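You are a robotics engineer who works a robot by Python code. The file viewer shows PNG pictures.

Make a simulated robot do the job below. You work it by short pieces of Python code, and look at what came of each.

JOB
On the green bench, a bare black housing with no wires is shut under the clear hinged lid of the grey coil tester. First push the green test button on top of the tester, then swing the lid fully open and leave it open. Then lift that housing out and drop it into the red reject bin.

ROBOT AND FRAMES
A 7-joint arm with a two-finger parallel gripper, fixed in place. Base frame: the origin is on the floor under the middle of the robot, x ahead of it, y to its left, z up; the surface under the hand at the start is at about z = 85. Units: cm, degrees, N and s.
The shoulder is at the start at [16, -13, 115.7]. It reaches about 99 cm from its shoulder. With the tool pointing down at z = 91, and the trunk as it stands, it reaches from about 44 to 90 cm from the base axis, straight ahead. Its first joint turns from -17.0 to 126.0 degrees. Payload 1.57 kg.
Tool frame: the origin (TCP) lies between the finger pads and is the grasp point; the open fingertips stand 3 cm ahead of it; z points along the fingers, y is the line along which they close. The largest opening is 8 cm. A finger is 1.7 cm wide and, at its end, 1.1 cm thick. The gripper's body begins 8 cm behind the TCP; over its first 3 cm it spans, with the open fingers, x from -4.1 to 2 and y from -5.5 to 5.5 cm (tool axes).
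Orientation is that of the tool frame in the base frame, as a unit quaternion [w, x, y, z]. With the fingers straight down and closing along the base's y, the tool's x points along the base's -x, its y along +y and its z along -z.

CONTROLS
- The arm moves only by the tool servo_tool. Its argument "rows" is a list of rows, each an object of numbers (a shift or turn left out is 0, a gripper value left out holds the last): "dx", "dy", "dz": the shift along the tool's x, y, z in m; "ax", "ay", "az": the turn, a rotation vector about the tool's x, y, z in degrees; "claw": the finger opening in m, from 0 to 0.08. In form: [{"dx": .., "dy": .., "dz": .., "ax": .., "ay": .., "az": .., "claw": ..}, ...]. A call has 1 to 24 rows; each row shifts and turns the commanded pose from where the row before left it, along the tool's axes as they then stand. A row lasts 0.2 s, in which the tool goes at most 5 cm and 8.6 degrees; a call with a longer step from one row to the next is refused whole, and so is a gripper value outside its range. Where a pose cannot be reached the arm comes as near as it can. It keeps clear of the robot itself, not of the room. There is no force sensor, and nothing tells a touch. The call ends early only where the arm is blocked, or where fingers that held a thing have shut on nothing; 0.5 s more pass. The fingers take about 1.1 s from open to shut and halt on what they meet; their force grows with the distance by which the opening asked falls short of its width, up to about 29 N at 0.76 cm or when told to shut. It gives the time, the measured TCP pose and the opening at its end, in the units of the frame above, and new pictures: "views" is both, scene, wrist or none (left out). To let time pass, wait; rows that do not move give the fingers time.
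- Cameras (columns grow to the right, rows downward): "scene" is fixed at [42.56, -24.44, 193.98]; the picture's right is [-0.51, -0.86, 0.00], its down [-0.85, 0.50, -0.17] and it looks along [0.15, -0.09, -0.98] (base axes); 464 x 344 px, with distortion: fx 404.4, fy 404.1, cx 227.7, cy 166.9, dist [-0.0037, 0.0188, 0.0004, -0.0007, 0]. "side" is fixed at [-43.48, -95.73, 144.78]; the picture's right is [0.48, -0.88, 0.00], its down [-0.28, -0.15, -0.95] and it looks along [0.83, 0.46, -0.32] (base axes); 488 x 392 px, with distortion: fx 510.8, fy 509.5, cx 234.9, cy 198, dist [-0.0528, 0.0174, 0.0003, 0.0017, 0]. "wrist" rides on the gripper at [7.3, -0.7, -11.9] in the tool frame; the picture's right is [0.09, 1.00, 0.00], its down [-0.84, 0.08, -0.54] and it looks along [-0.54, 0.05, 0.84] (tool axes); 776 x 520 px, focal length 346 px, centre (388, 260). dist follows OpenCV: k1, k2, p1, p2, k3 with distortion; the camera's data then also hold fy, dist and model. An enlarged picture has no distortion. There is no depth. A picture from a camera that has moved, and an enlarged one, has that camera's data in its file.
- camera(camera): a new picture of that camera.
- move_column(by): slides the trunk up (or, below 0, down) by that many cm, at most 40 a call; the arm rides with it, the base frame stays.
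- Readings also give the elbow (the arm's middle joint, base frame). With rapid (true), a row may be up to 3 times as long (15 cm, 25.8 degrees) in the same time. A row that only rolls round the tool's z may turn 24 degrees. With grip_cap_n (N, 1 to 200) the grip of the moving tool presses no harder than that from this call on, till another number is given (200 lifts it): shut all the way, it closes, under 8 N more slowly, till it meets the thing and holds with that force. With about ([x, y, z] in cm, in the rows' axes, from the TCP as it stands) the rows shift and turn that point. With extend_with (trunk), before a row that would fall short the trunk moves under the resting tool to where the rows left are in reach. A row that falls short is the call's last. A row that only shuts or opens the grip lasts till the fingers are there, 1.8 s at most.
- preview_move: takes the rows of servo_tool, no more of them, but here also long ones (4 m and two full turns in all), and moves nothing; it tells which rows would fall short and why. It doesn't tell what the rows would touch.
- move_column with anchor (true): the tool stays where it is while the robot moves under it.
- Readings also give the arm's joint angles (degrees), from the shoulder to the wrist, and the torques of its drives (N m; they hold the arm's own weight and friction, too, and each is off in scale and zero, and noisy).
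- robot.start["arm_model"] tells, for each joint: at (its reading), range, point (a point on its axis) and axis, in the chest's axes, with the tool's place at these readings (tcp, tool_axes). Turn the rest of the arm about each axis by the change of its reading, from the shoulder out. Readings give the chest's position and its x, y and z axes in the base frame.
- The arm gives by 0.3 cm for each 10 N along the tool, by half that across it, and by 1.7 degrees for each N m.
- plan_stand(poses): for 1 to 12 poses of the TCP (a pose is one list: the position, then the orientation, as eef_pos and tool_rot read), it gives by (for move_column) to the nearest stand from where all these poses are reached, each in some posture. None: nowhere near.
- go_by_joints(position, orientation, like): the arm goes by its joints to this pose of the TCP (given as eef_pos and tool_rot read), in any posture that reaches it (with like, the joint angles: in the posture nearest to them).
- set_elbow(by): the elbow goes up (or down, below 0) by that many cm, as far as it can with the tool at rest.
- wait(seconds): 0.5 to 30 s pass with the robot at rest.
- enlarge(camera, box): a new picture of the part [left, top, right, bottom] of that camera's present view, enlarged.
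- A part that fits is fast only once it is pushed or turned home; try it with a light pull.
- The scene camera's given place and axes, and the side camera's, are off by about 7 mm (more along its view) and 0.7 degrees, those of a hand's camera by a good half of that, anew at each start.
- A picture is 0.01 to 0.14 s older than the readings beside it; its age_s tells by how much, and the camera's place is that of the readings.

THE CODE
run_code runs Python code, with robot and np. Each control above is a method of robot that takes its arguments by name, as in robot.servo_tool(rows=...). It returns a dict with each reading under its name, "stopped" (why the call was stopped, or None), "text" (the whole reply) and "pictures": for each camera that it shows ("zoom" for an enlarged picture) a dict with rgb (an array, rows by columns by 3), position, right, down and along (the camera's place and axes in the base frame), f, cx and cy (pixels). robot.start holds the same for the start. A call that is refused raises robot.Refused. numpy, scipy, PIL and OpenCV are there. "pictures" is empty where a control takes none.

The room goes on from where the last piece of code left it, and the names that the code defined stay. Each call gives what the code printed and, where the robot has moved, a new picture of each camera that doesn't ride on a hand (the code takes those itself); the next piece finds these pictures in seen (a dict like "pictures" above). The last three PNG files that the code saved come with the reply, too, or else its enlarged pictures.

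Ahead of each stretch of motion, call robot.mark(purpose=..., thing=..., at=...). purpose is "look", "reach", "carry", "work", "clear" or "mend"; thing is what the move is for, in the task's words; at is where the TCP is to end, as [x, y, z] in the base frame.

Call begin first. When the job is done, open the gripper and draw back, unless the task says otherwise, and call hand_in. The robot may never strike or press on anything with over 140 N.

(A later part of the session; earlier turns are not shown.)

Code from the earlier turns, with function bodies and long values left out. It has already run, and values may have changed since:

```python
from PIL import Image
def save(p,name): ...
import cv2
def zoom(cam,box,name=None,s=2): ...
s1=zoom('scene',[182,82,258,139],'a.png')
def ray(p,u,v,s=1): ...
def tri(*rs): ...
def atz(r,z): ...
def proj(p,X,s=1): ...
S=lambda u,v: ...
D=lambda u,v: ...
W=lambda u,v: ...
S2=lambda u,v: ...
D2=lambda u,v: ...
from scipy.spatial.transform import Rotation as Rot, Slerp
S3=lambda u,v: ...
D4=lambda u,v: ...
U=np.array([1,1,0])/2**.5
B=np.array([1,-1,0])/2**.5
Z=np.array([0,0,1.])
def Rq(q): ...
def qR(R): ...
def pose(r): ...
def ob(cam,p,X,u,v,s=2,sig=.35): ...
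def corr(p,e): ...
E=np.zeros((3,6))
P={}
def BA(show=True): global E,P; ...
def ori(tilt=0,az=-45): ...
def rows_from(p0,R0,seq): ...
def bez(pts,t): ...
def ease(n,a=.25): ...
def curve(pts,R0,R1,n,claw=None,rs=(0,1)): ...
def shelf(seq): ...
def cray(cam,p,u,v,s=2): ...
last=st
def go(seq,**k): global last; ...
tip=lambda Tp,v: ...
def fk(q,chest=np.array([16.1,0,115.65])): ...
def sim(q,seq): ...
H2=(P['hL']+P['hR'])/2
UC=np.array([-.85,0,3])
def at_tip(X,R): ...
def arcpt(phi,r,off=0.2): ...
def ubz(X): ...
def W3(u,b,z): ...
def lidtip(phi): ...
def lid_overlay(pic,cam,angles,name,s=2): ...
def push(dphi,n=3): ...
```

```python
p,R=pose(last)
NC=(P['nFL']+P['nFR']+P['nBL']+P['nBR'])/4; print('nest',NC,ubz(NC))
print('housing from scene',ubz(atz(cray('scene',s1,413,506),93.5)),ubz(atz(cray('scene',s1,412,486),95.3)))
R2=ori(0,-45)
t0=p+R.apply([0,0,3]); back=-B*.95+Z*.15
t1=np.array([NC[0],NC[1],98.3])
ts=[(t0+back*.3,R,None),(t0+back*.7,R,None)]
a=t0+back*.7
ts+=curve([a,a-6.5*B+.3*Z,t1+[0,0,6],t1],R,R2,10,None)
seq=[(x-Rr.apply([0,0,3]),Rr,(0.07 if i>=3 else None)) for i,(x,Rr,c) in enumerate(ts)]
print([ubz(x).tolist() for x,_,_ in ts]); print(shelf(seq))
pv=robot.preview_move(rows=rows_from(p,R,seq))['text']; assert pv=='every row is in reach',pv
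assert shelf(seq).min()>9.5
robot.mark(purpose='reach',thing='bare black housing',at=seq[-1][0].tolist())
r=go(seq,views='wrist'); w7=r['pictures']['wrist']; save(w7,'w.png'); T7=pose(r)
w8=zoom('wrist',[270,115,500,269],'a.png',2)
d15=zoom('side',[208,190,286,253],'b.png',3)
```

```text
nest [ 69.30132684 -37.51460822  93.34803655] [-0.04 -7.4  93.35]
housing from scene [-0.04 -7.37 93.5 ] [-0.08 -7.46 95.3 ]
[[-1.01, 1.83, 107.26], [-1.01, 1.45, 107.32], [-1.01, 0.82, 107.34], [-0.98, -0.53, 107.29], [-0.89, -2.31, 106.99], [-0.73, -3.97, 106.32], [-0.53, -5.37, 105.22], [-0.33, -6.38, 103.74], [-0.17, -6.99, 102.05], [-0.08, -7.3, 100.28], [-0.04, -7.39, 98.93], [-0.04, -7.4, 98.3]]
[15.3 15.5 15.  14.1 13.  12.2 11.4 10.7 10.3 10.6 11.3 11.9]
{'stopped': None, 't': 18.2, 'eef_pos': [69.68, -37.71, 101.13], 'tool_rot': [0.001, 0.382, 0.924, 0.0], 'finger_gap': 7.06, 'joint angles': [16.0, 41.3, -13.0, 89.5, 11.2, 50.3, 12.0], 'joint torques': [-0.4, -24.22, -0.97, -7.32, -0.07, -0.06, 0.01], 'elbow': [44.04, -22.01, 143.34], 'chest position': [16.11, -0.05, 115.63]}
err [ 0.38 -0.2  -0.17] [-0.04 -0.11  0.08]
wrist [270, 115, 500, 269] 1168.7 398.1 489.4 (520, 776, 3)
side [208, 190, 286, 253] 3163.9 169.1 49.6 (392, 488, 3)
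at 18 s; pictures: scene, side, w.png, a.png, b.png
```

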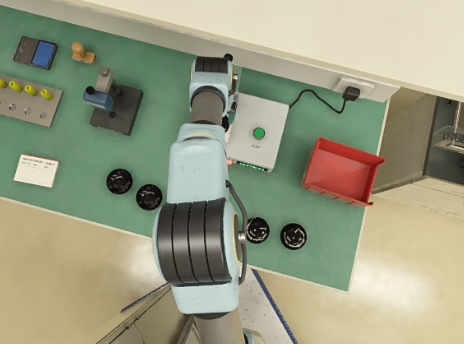

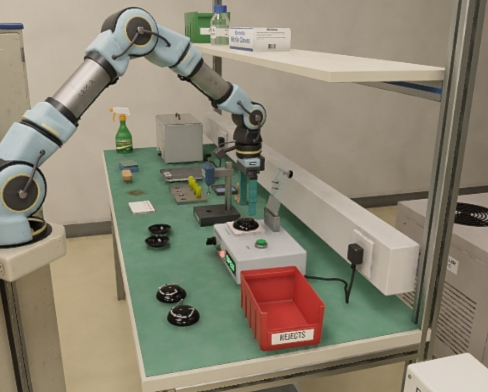

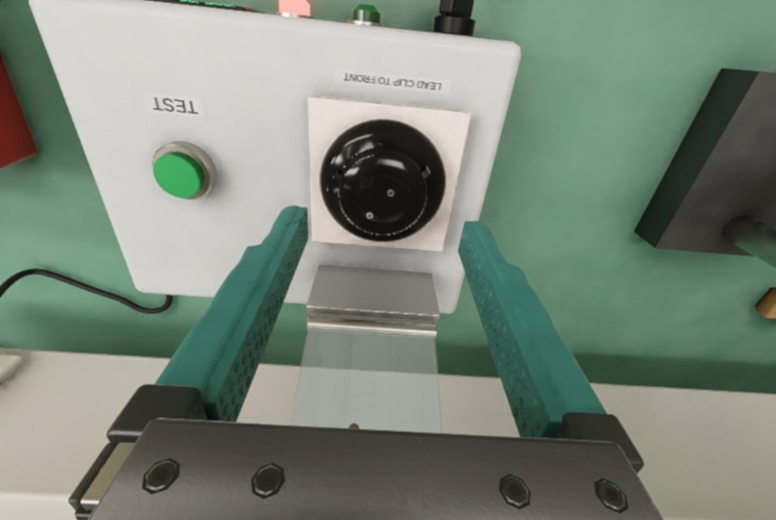

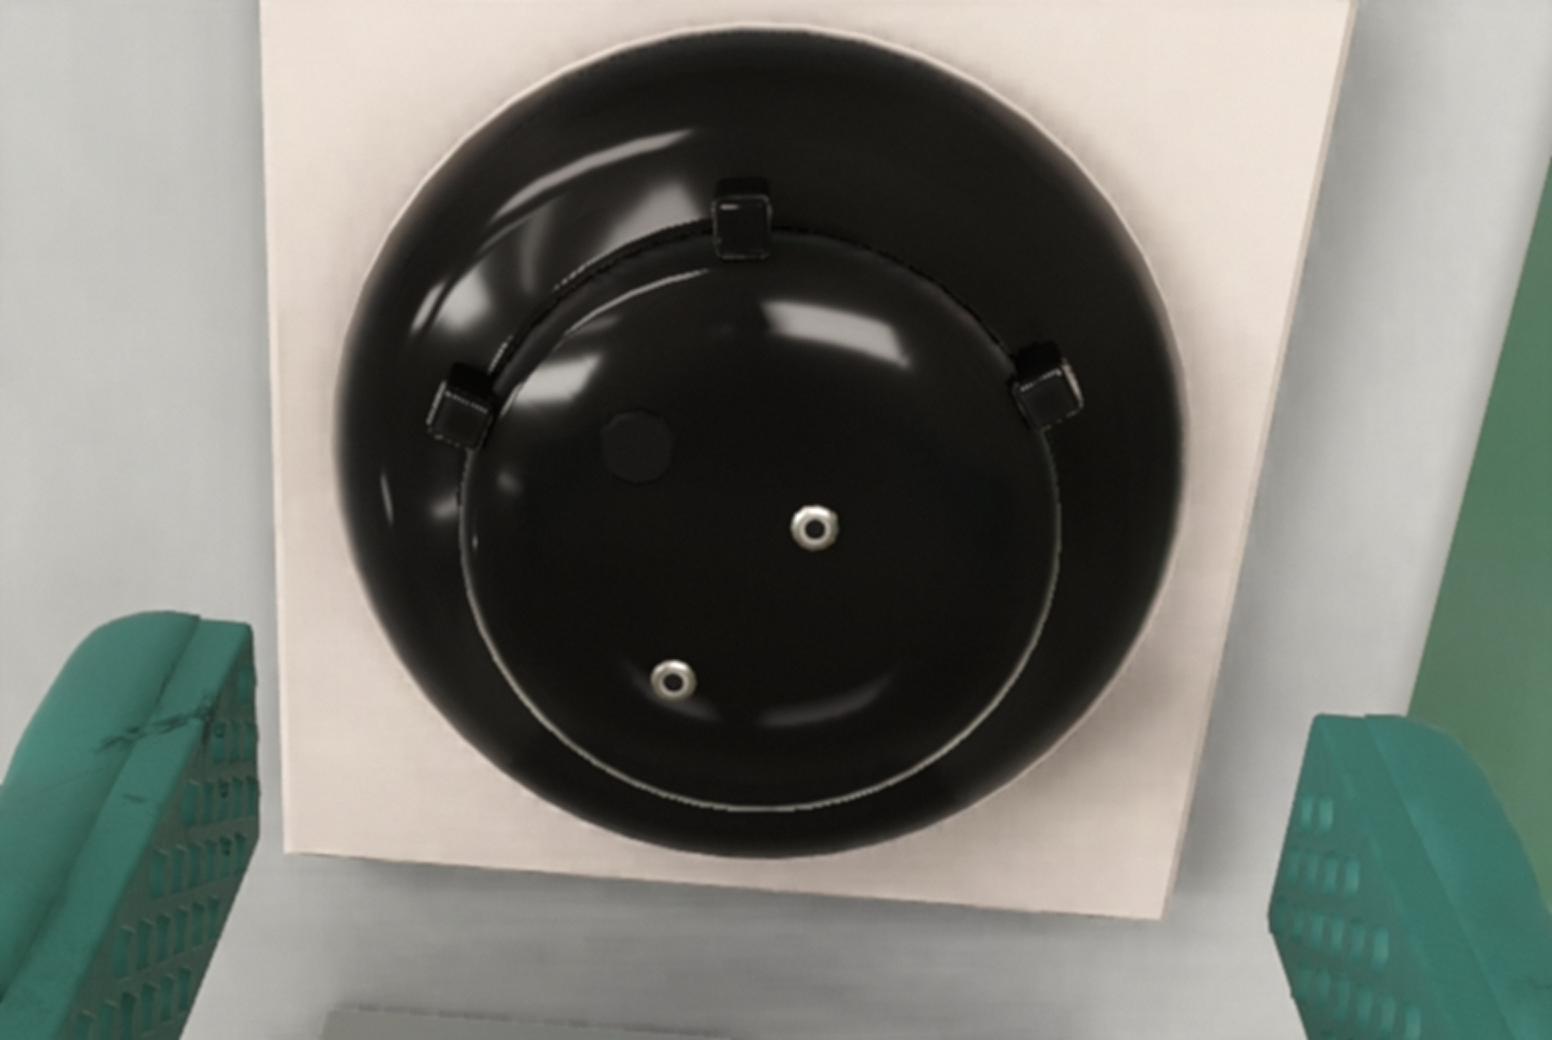

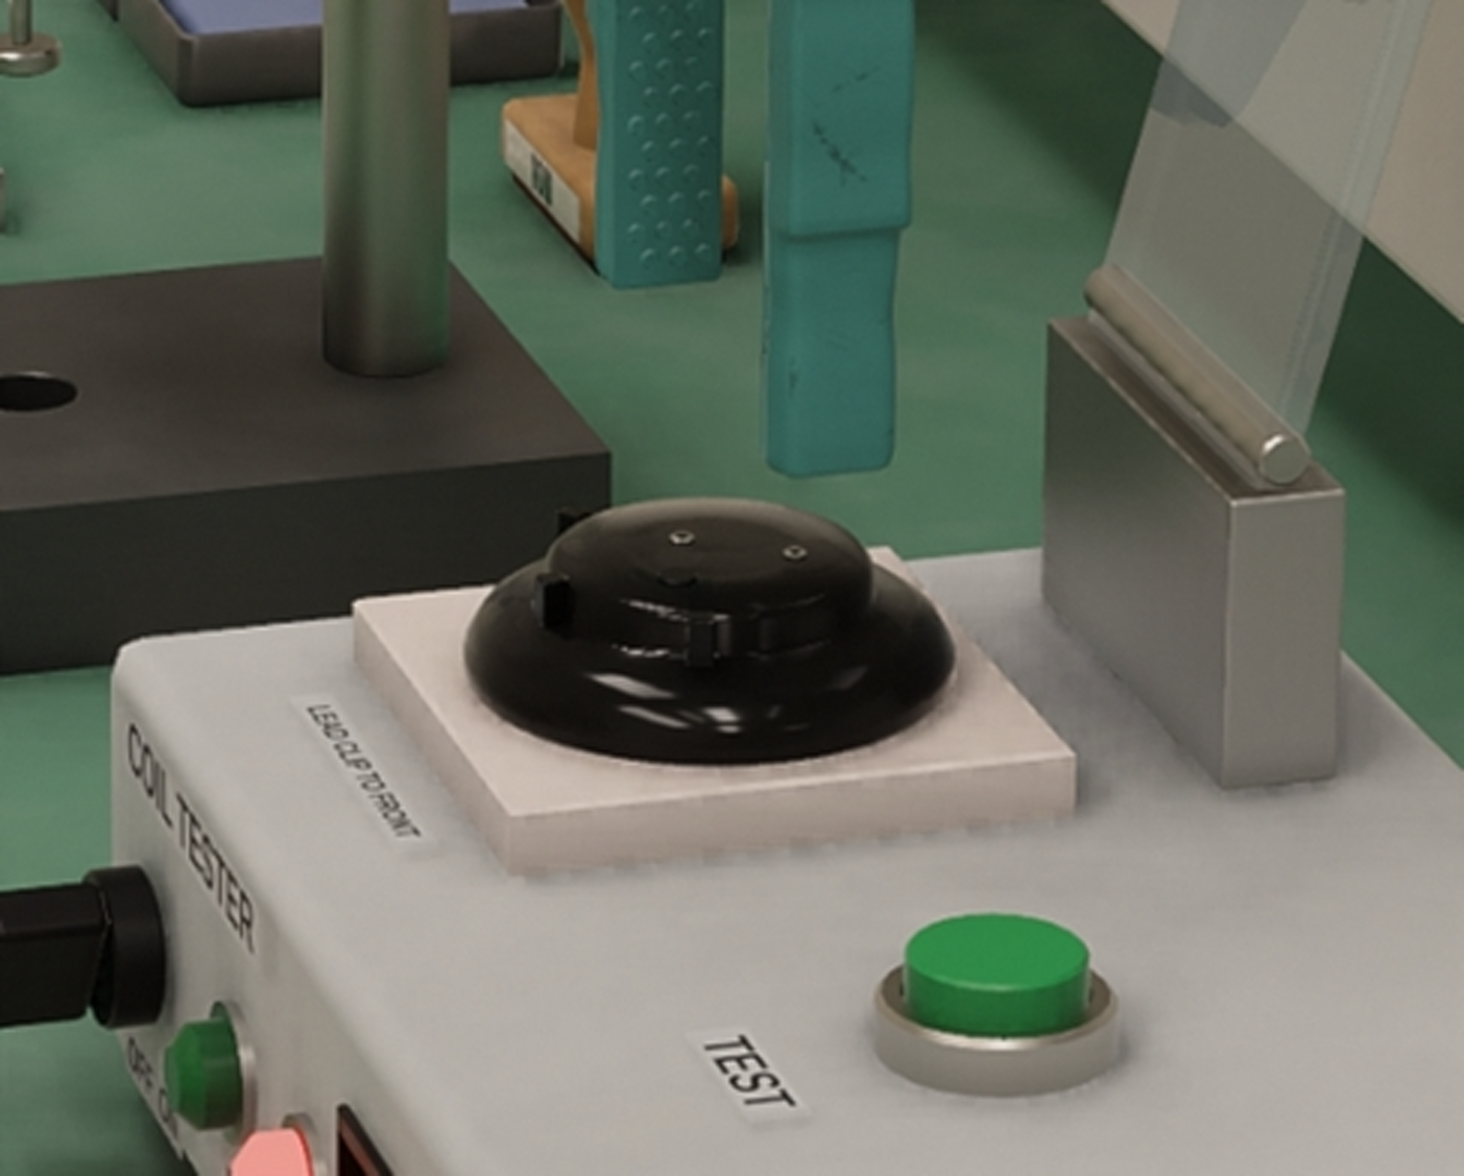

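```python
print('nest corners now vs before',[proj(corr(d15,E[1]),P[n],3).round().tolist() for n in('nFL','nFR','nBR','nBL')])
ob('wrist',w8,'nBR',285,852,2,.8);ob('wrist',w8,'nBL',1163,919,2,.8);ob('wrist',w7,'nFR',308,97,1,1);ob('wrist',w7,'nFL',470,114,1,1);ob('wrist',w7,'btn',177,175,1,1.2)
for n,a_,b_ in [('e1',(814,527),(681,537)),('e2',(673,680),(794,551)),('cF',(742,226),(551,579)),('cR',(461,417),(706,615)),('cL',(1048,395),(573,512))]:
    ob('wrist',w8,n,*a_,s=2,sig=.8);ob('side',d15,n,*b_,s=3)
g=3.53
ob('wrist',w8,tip(T7,[.85,-g,3]),250,624,2,1.5);ob('wrist',w8,tip(T7,[.85,g,3]),1316,714,2,1.5)
ob('side',d15,tip(T7,[.85,g,3]),614,289,3);ob('side',d15,tip(T7,[-.85,g,3]),721,279,3)
BA()
def circ(pts,z):
    X=np.array([ubz(atz(cray('wrist',w8,*q),z))[:2] for q in pts])
    c=np.linalg.lstsq(np.c_[2*X,np.ones(len(X))],(X**2).sum(1),rcond=None)[0]; return c[:2].round(2),np.sqrt(c[2]+c[0]**2+c[1]**2).round(2)
print('rim',circ([(335,440),(1186,450),(760,26),(765,858),(470,728),(1060,740),(1060,155),(450,152)],93.45))
for z in(94.7,95,95.3): print('boss',z,circ([(460,510),(1060,525),(760,811),(540,718),(975,725)],z),circ([(820,232),(620,255),(950,295),(520,335)],z))
for n in('e1','e2','cF','cR','cL','nFL','nBR'): print(n,ubz(P[n]))
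print('tcp',ubz(T7[0]))
im=cv2.resize(d15['rgb'],None,fx=6,fy=6,interpolation=cv2.INTER_CUBIC); im=(255*(im/255.)**.5).astype(np.uint8)
NC=(P['nFL']+P['nFR']+P['nBL']+P['nBR'])/4; print(ubz(NC))
for z,rad,col in((93.35,3.55,(255,0,0)),(94.7,2.37,(0,255,0)),(95.2,2.37,(255,255,0))):
    for a in range(0,360,10):
        X=np.array([NC[0]+rad*np.cos(np.radians(a)),NC[1]+rad*np.sin(np.radians(a)),z])
        cv2.circle(im,tuple(map(int,proj(corr(d15,E[1]),X,6).round())),2,col,-1)
Image.fromarray(im[900:1650,820:2020]).save('b.png')
```

```text
nest corners now vs before [[353.0, 606.0], [512.0, 820.0], [1074.0, 754.0], [890.0, 549.0]]
[[ 0.15  0.03 -1.05  0.32  0.36 -0.42]
 [ 0.    0.25 -1.64 -0.13  0.06 -0.32]
 [ 0.08 -0.29  0.21  0.48  0.13  0.04]] rms 0.43
 out wrist [ 71.57639175 -34.61259919  98.13113246] [-2.5 -1. ]
bBR [ 72.33 -46.15  96.88] U,B -4.29 1.51
bFR [ 71.08 -44.94  96.95] U,B -4.32 -0.23
bFRb [ 71.13 -44.95  92.46] U,B -4.29 -0.19
bin1 [ 52.65 -58.74  93.8 ] U,B -27.11 -3.51
bin2 [ 44.37 -49.23  93.73] U,B -26.24 -16.09
bin3 [ 39.38 -70.34  93.9 ] U,B -44.7 -4.69
bin4 [ 30.99 -60.81  93.74] U,B -43.89 -17.36
btn [ 61.48 -45.98  93.7 ] U,B -11.84 -6.28
cF [ 67.29 -35.94  95.23] U,B -0.64 -9.27
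cL [ 69.73 -34.97  95.26] U,B 1.77 -8.24
cR [ 67.02 -38.53  95.24] U,B -2.65 -7.64
e1 [ 69.37 -36.97  95.38] U,B 0.11 -7.07
e2 [ 69.65 -38.67  95.39] U,B -0.9 -5.68
hL [ 77.24 -39.97  97.47] U,B 3.55 0.61
hR [ 71.9  -45.41  97.41] U,B -4.08 0.68
knob [ 66.99 -35.11  99.91] U,B -0.26 -10.08
lFL [ 68.63 -31.59  97.42] U,B 3.39 -11.41
lFR [ 63.5  -36.71  97.27] U,B -3.86 -11.41
nBL [ 75.24 -37.46  93.31] U,B 3.91 -2.59
nBR [ 69.32 -43.41  93.28] U,B -4.49 -2.56
nFL [ 69.31 -31.53  93.29] U,B 3.91 -10.97
nFR [ 63.37 -37.49  93.2 ] U,B -4.5 -10.95
pin1 [ 69.43 -36.98  96.93] U,B 0.14 -7.03
pin2 [ 69.65 -38.69  97.  ] U,B -0.91 -5.66
rim (array([ 0.01, -7.35]), np.float64(3.63))
boss 94.7 (array([ 0.01, -7.26]), np.float64(2.43)) (array([-0.04, -7.44]), np.float64(2.38))
boss 95 (array([-0.  , -7.38]), np.float64(2.39)) (array([-0.04, -7.55]), np.float64(2.35))
boss 95.3 (array([-0.01, -7.5 ]), np.float64(2.35)) (array([-0.05, -7.69]), np.float64(2.29))
e1 [ 0.39 -7.73 95.38]
e2 [-0.61 -6.33 95.39]
cF [-0.35 -9.93 95.23]
cR [-2.37 -8.29 95.24]
cL [ 2.06 -8.89 95.26]
nFL [  4.2  -11.62  93.29]
nBR [-4.2  -3.21 93.28]
tcp [  0.09  -6.99 101.13]
[-0.01 -7.42 93.27]
at 18 s; pictures: b.png
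```

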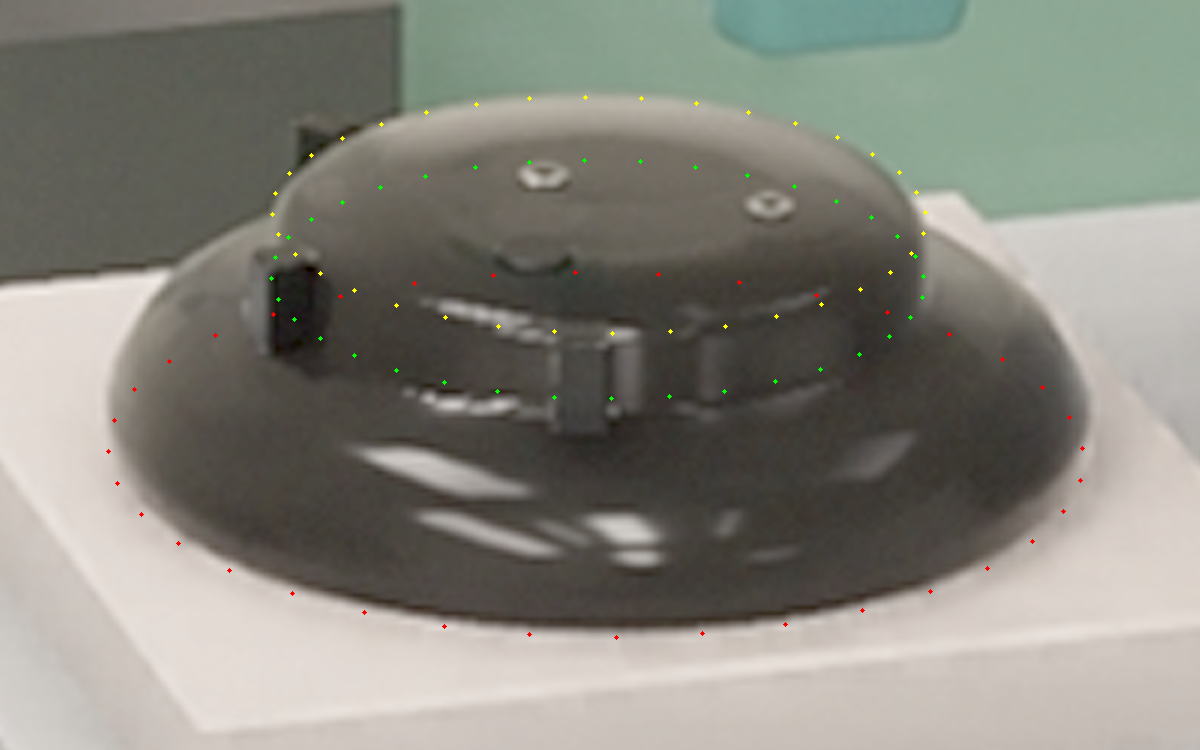

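```python
p,R=pose(last); Rg=ori(0,-37.5)
G=W3(0.02,-7.27,97.6)
robot.mark(purpose='reach',thing='bare black housing',at=G.tolist())
sl=Slerp([0,1],Rot.concatenate([R,Rg]))
seq=[(p+(G-p)*np.array([min(1,s*1.3),min(1,s*1.3),s]),sl(min(1,s*1.3)),0.06) for s in(.2,.52,.8,.95,1)]
r=go(seq)
p,R=pose(last); print(ubz(p))
if abs(p[2]-97.6)<.13 and np.linalg.norm((p-G)[:2])<.3:
    r=go([(p,R,0.0)],grip_cap_n=16)
w9=zoom('wrist',[270,115,500,269],'a.png',1)
d16=zoom('side',[208,190,286,253],'b.png',2)
```

```text
{'stopped': None, 't': 19.4, 'eef_pos': [69.57, -37.69, 97.48], 'tool_rot': [0.0, 0.324, 0.946, 0.001], 'finger_gap': 6.06, 'joint angles': [16.6, 44.1, -12.1, 90.6, 11.6, 46.5, 4.5], 'joint torques': [-0.21, -22.56, -0.8, -6.3, 0.07, -0.19, 0.0], 'elbow': [45.36, -22.47, 141.92], 'chest position': [16.1, -0.05, 115.62]}
err [ 0.14 -0.13 -0.12] [ 0.11 -0.04 -0.31]
[ 0.03 -7.08 97.48]
{'stopped': None, 't': 20.8, 'eef_pos': [69.54, -37.68, 97.63], 'tool_rot': [0.0, 0.323, 0.947, 0.001], 'finger_gap': 4.77, 'joint angles': [16.7, 44.0, -12.0, 90.6, 11.5, 46.6, 4.4], 'joint torques': [-1.06, -20.71, -0.52, -4.49, 0.0, -0.03, 0.08], 'elbow': [44.98, -22.64, 142.11], 'chest position': [16.09, -0.04, 115.61]}
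err [-0.03  0.01  0.15] [-0.   -0.    0.15]
wrist [270, 115, 500, 269] 1168.7 398.1 489.4 (520, 776, 3)
side [208, 190, 286, 253] 3163.9 169.1 49.6 (392, 488, 3)
at 21 s; pictures: scene, side, a.png, b.png
```

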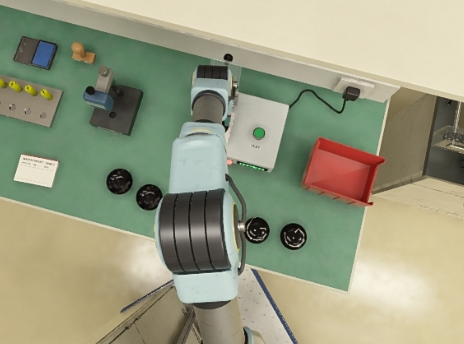

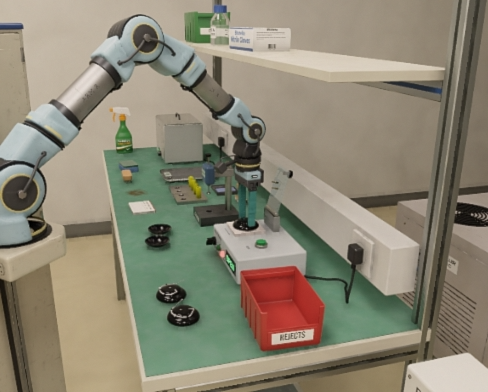

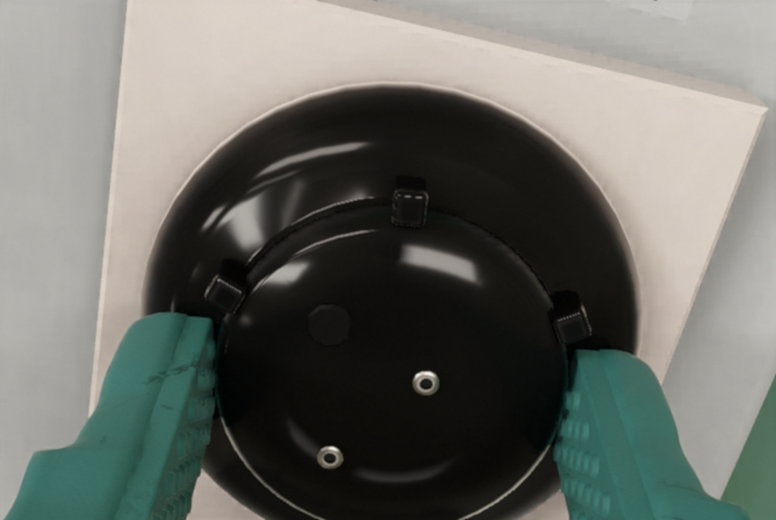

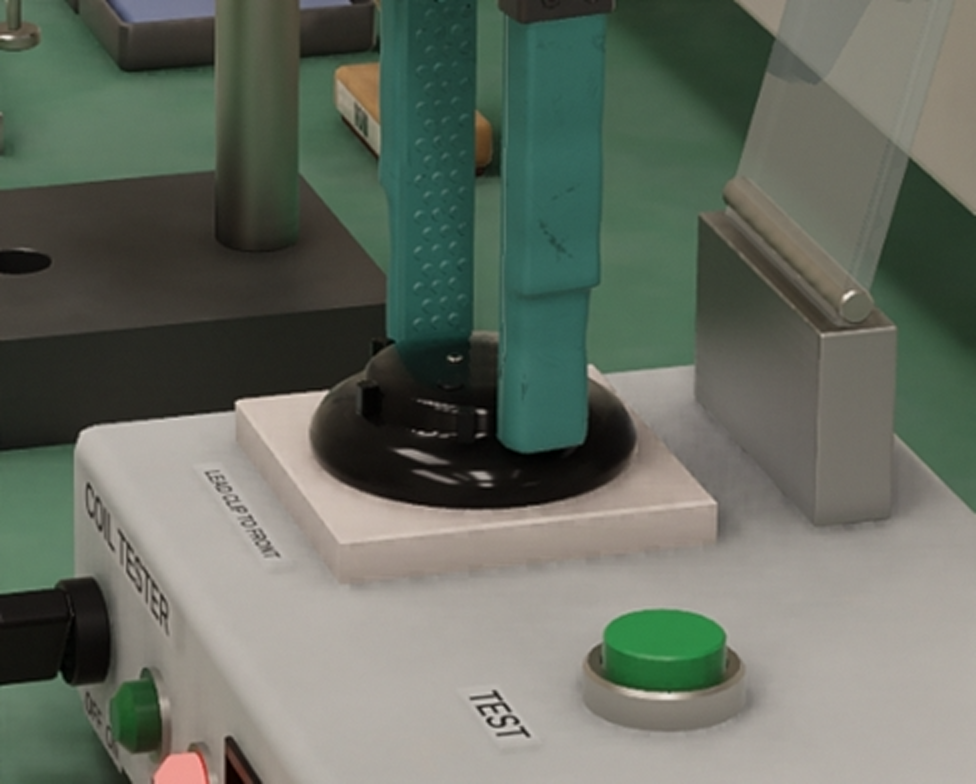

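```python
p,R=pose(last); Rb=ori(0,-52)
BC=(P['bin1']+P['bin2']+P['bin3']+P['bin4'])/4; print(BC)
end=np.array([BC[0],BC[1],92.5])+0.3*U
seq=[(p+[0,0,h],R,None) for h in(.4,1.3,2.6)]
a=p+[0,0,2.6]
top=102.3
pts=[a,np.r_[a[:2],top+1.5]-1*B,np.r_[(.5*a+.5*end)[:2],top-1]-2*B,np.r_[end[:2],top+.5],np.r_[end[:2],top+1],np.r_[end[:2],98.6]]
seq+=curve(pts,R,Rb,13,None)
seq+=[(np.r_[end[:2],z],Rb,None) for z in(97.1,95.3,93.8,92.9,92.5)]
print([ubz(s[0]).tolist() for s in seq]); print(shelf(seq))
pv=robot.preview_move(rows=rows_from(p,R,seq))['text']; assert pv=='every row is in reach',pv
assert shelf(seq).min()>10
robot.mark(purpose='carry',thing='bare black housing',at=end.tolist())
r=go(seq,views='wrist'); save(r['pictures']['wrist'],'w.png')
d17=zoom('side',[180,160,380,360],'b.png',2)
```

```text
[ 41.84885738 -59.77874346  93.79261966]
[[0.01, -7.11, 98.03], [0.01, -7.11, 98.93], [0.01, -7.11, 100.23], [-0.52, -7.45, 101.06], [-2.52, -7.99, 101.72], [-5.74, -8.59, 102.07], [-9.27, -9.11, 102.23], [-12.83, -9.55, 102.3], [-16.39, -9.93, 102.33], [-19.95, -10.25, 102.35], [-23.52, -10.53, 102.35], [-27.09, -10.76, 102.32], [-30.67, -10.94, 102.18], [-33.86, -11.05, 101.51], [-34.87, -11.06, 99.69], [-34.9, -11.06, 98.6], [-34.9, -11.06, 97.1], [-34.9, -11.06, 95.3], [-34.9, -11.06, 93.8], [-34.9, -11.06, 92.9], [-34.9, -11.06, 92.5]]
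[15.2 14.3 13.  12.1 11.5 11.2 11.1 11.2 11.2 11.3 11.4 11.5 11.7 12.3 14.1 15.1 16.6 18.3 19.8 20.7 21.1]
{'stopped': None, 't': 25.7, 'eef_pos': [42.01, -59.35, 92.15], 'tool_rot': [0.003, 0.439, 0.898, 0.0], 'finger_gap': 4.74, 'joint angles': [51.3, 43.5, -12.8, 104.1, 16.4, 34.0, -22.3], 'joint torques': [-0.34, -23.66, -1.48, -5.48, -0.01, 0.02, -0.04], 'elbow': [34.26, -37.17, 142.25], 'chest position': [16.09, -0.09, 115.61]}
err [-0.05  0.22 -0.35] [-0.15 -0.31 -0.1 ]
side [180, 160, 380, 360] 990.9 155.9 74.1 (392, 488, 3)
at 26 s; pictures: scene, side, w.png, b.png
```

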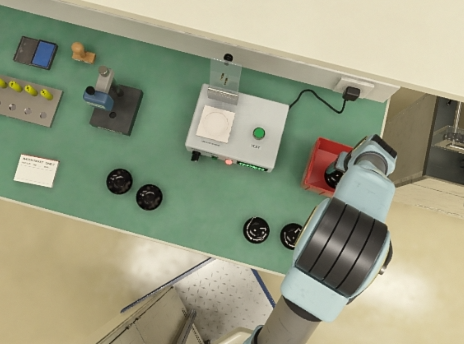

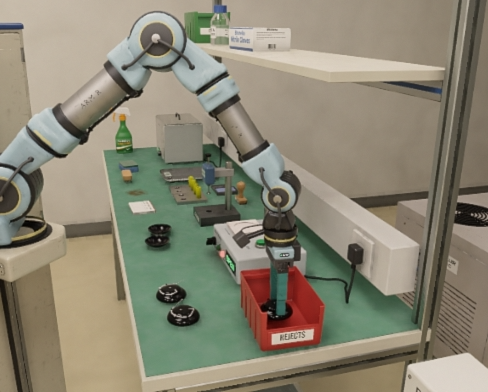

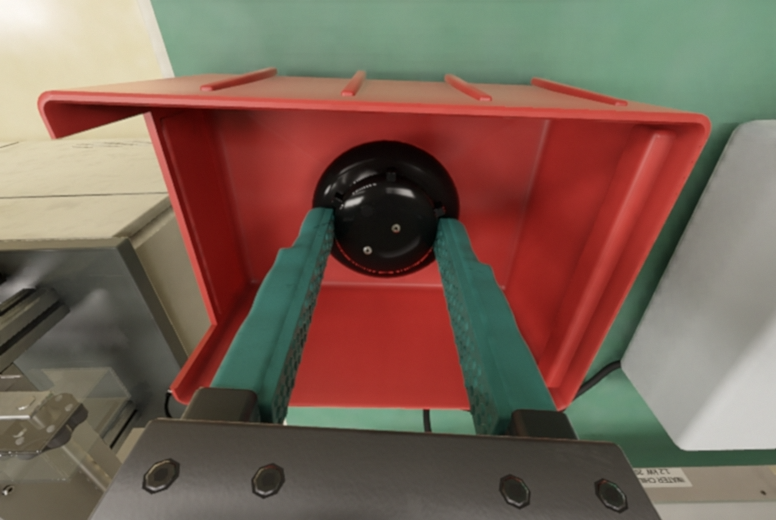

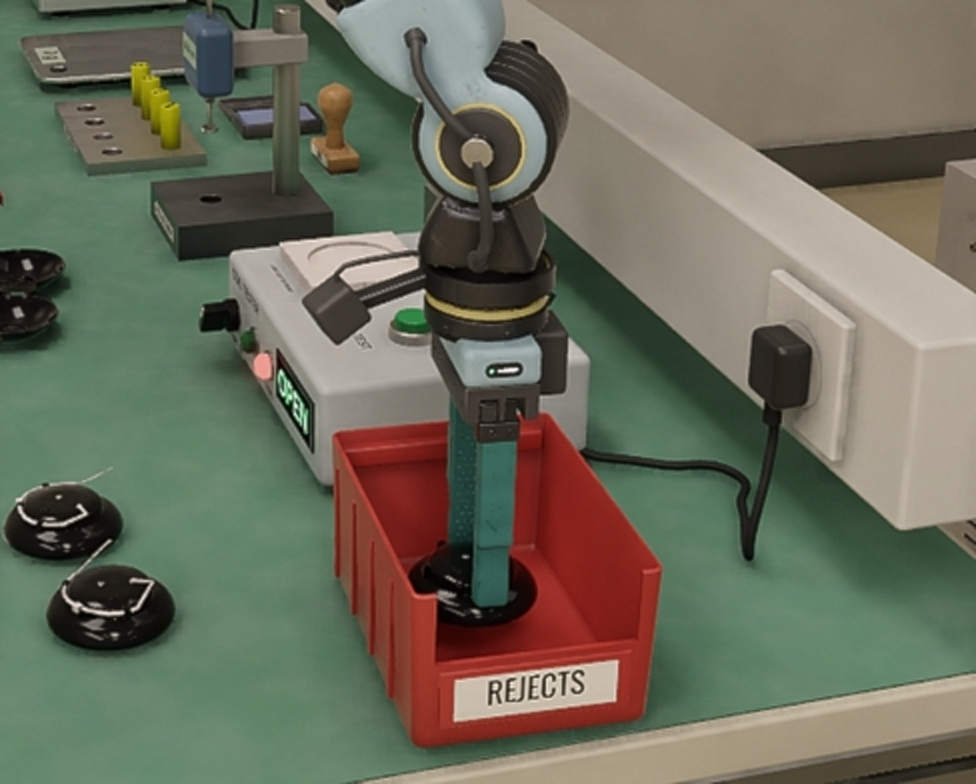

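```python
p,R=pose(last)
out=p+14*Z-9*B
seq=[(p,R,0.08)]+curve([p,p+9*Z,p+12*Z-1*B,out],R,R,8,None)
print([ubz(s[0]).tolist() for s in seq]); print(shelf(seq))
pv=robot.preview_move(rows=rows_from(p,R,seq))['text']; assert pv=='every row is in reach',pv
assert shelf(seq).min()>10
robot.mark(purpose='clear',thing='bare black housing',at=out.tolist())
r=go(seq,views='wrist'); save(r['pictures']['wrist'],'w.png')
d18=zoom('side',[200,160,320,270]); lid_overlay(d18,'side',[90,100,110,120],'b.png')
s9=zoom('scene',[170,40,400,215],'a.png')
kn=H2+Rot.from_rotvec(U*np.radians(105)).apply(P['knob']-H2); print('knob at 105 deg',proj(corr(s9,E[0]),kn,2))
```

```text
[[-34.78, -11.25, 92.15], [-34.78, -11.26, 93.29], [-34.78, -11.34, 95.85], [-34.78, -11.67, 98.67], [-34.78, -12.53, 101.37], [-34.78, -14.3, 103.58], [-34.78, -16.74, 105.01], [-34.78, -19.15, 105.86], [-34.78, -20.25, 106.15]]
[21.5 20.4 17.9 15.3 13.  12.1 12.7 14.2 15. ]
{'stopped': None, 't': 28.6, 'eef_pos': [35.83, -53.16, 106.3], 'tool_rot': [0.003, 0.439, 0.898, 0.0], 'finger_gap': 8.01, 'joint angles': [47.2, 20.8, -20.0, 117.0, 10.6, 43.6, -21.6], 'joint torques': [-0.49, -15.88, -0.92, -6.9, -0.05, 0.06, 0.02], 'elbow': [26.78, -27.01, 152.13], 'chest position': [16.08, -0.07, 115.6]}
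err [ 0.18 -0.17  0.15] [0. 0. 0.]
side [200, 160, 320, 270] 1811.8 154.7 135.2 (392, 488, 3)
scene [170, 40, 400, 215] 803.2 117.9 252.3 (348, 464, 3)
knob at 105 deg [239.08166945  65.58535315]
at 29 s; pictures: scene, side, w.png, b.png, a.png
```

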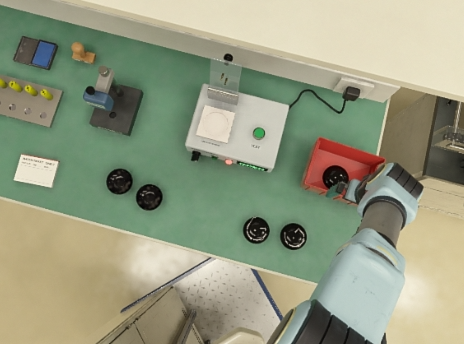

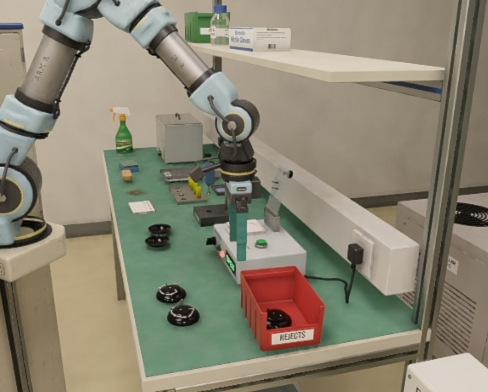

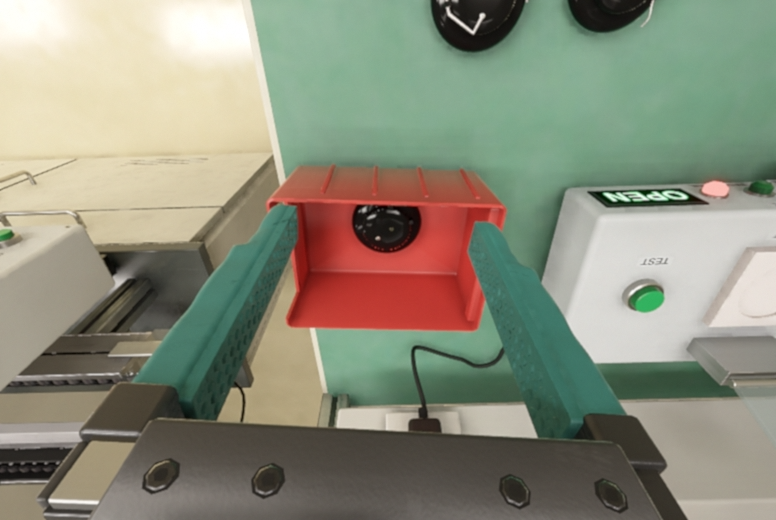

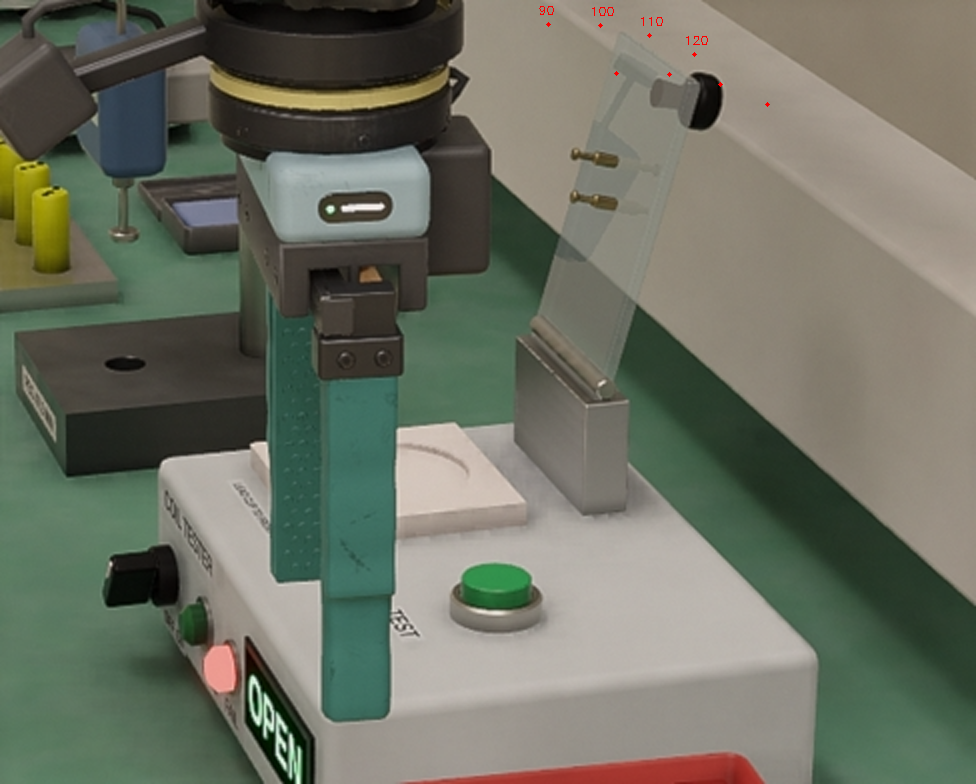

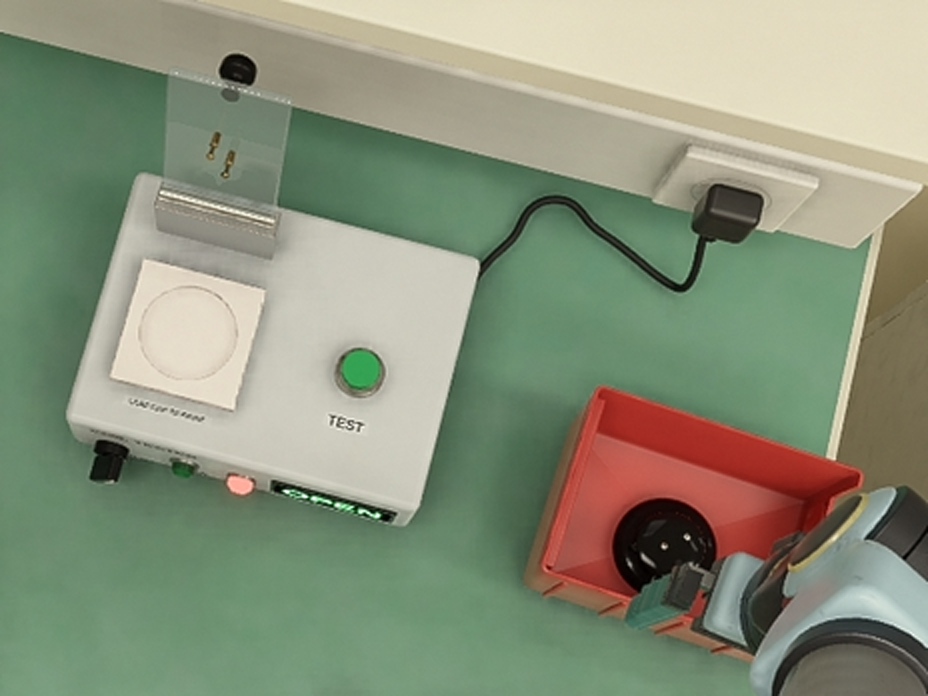

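Request:
hand_in()

```text
Handed in.
```

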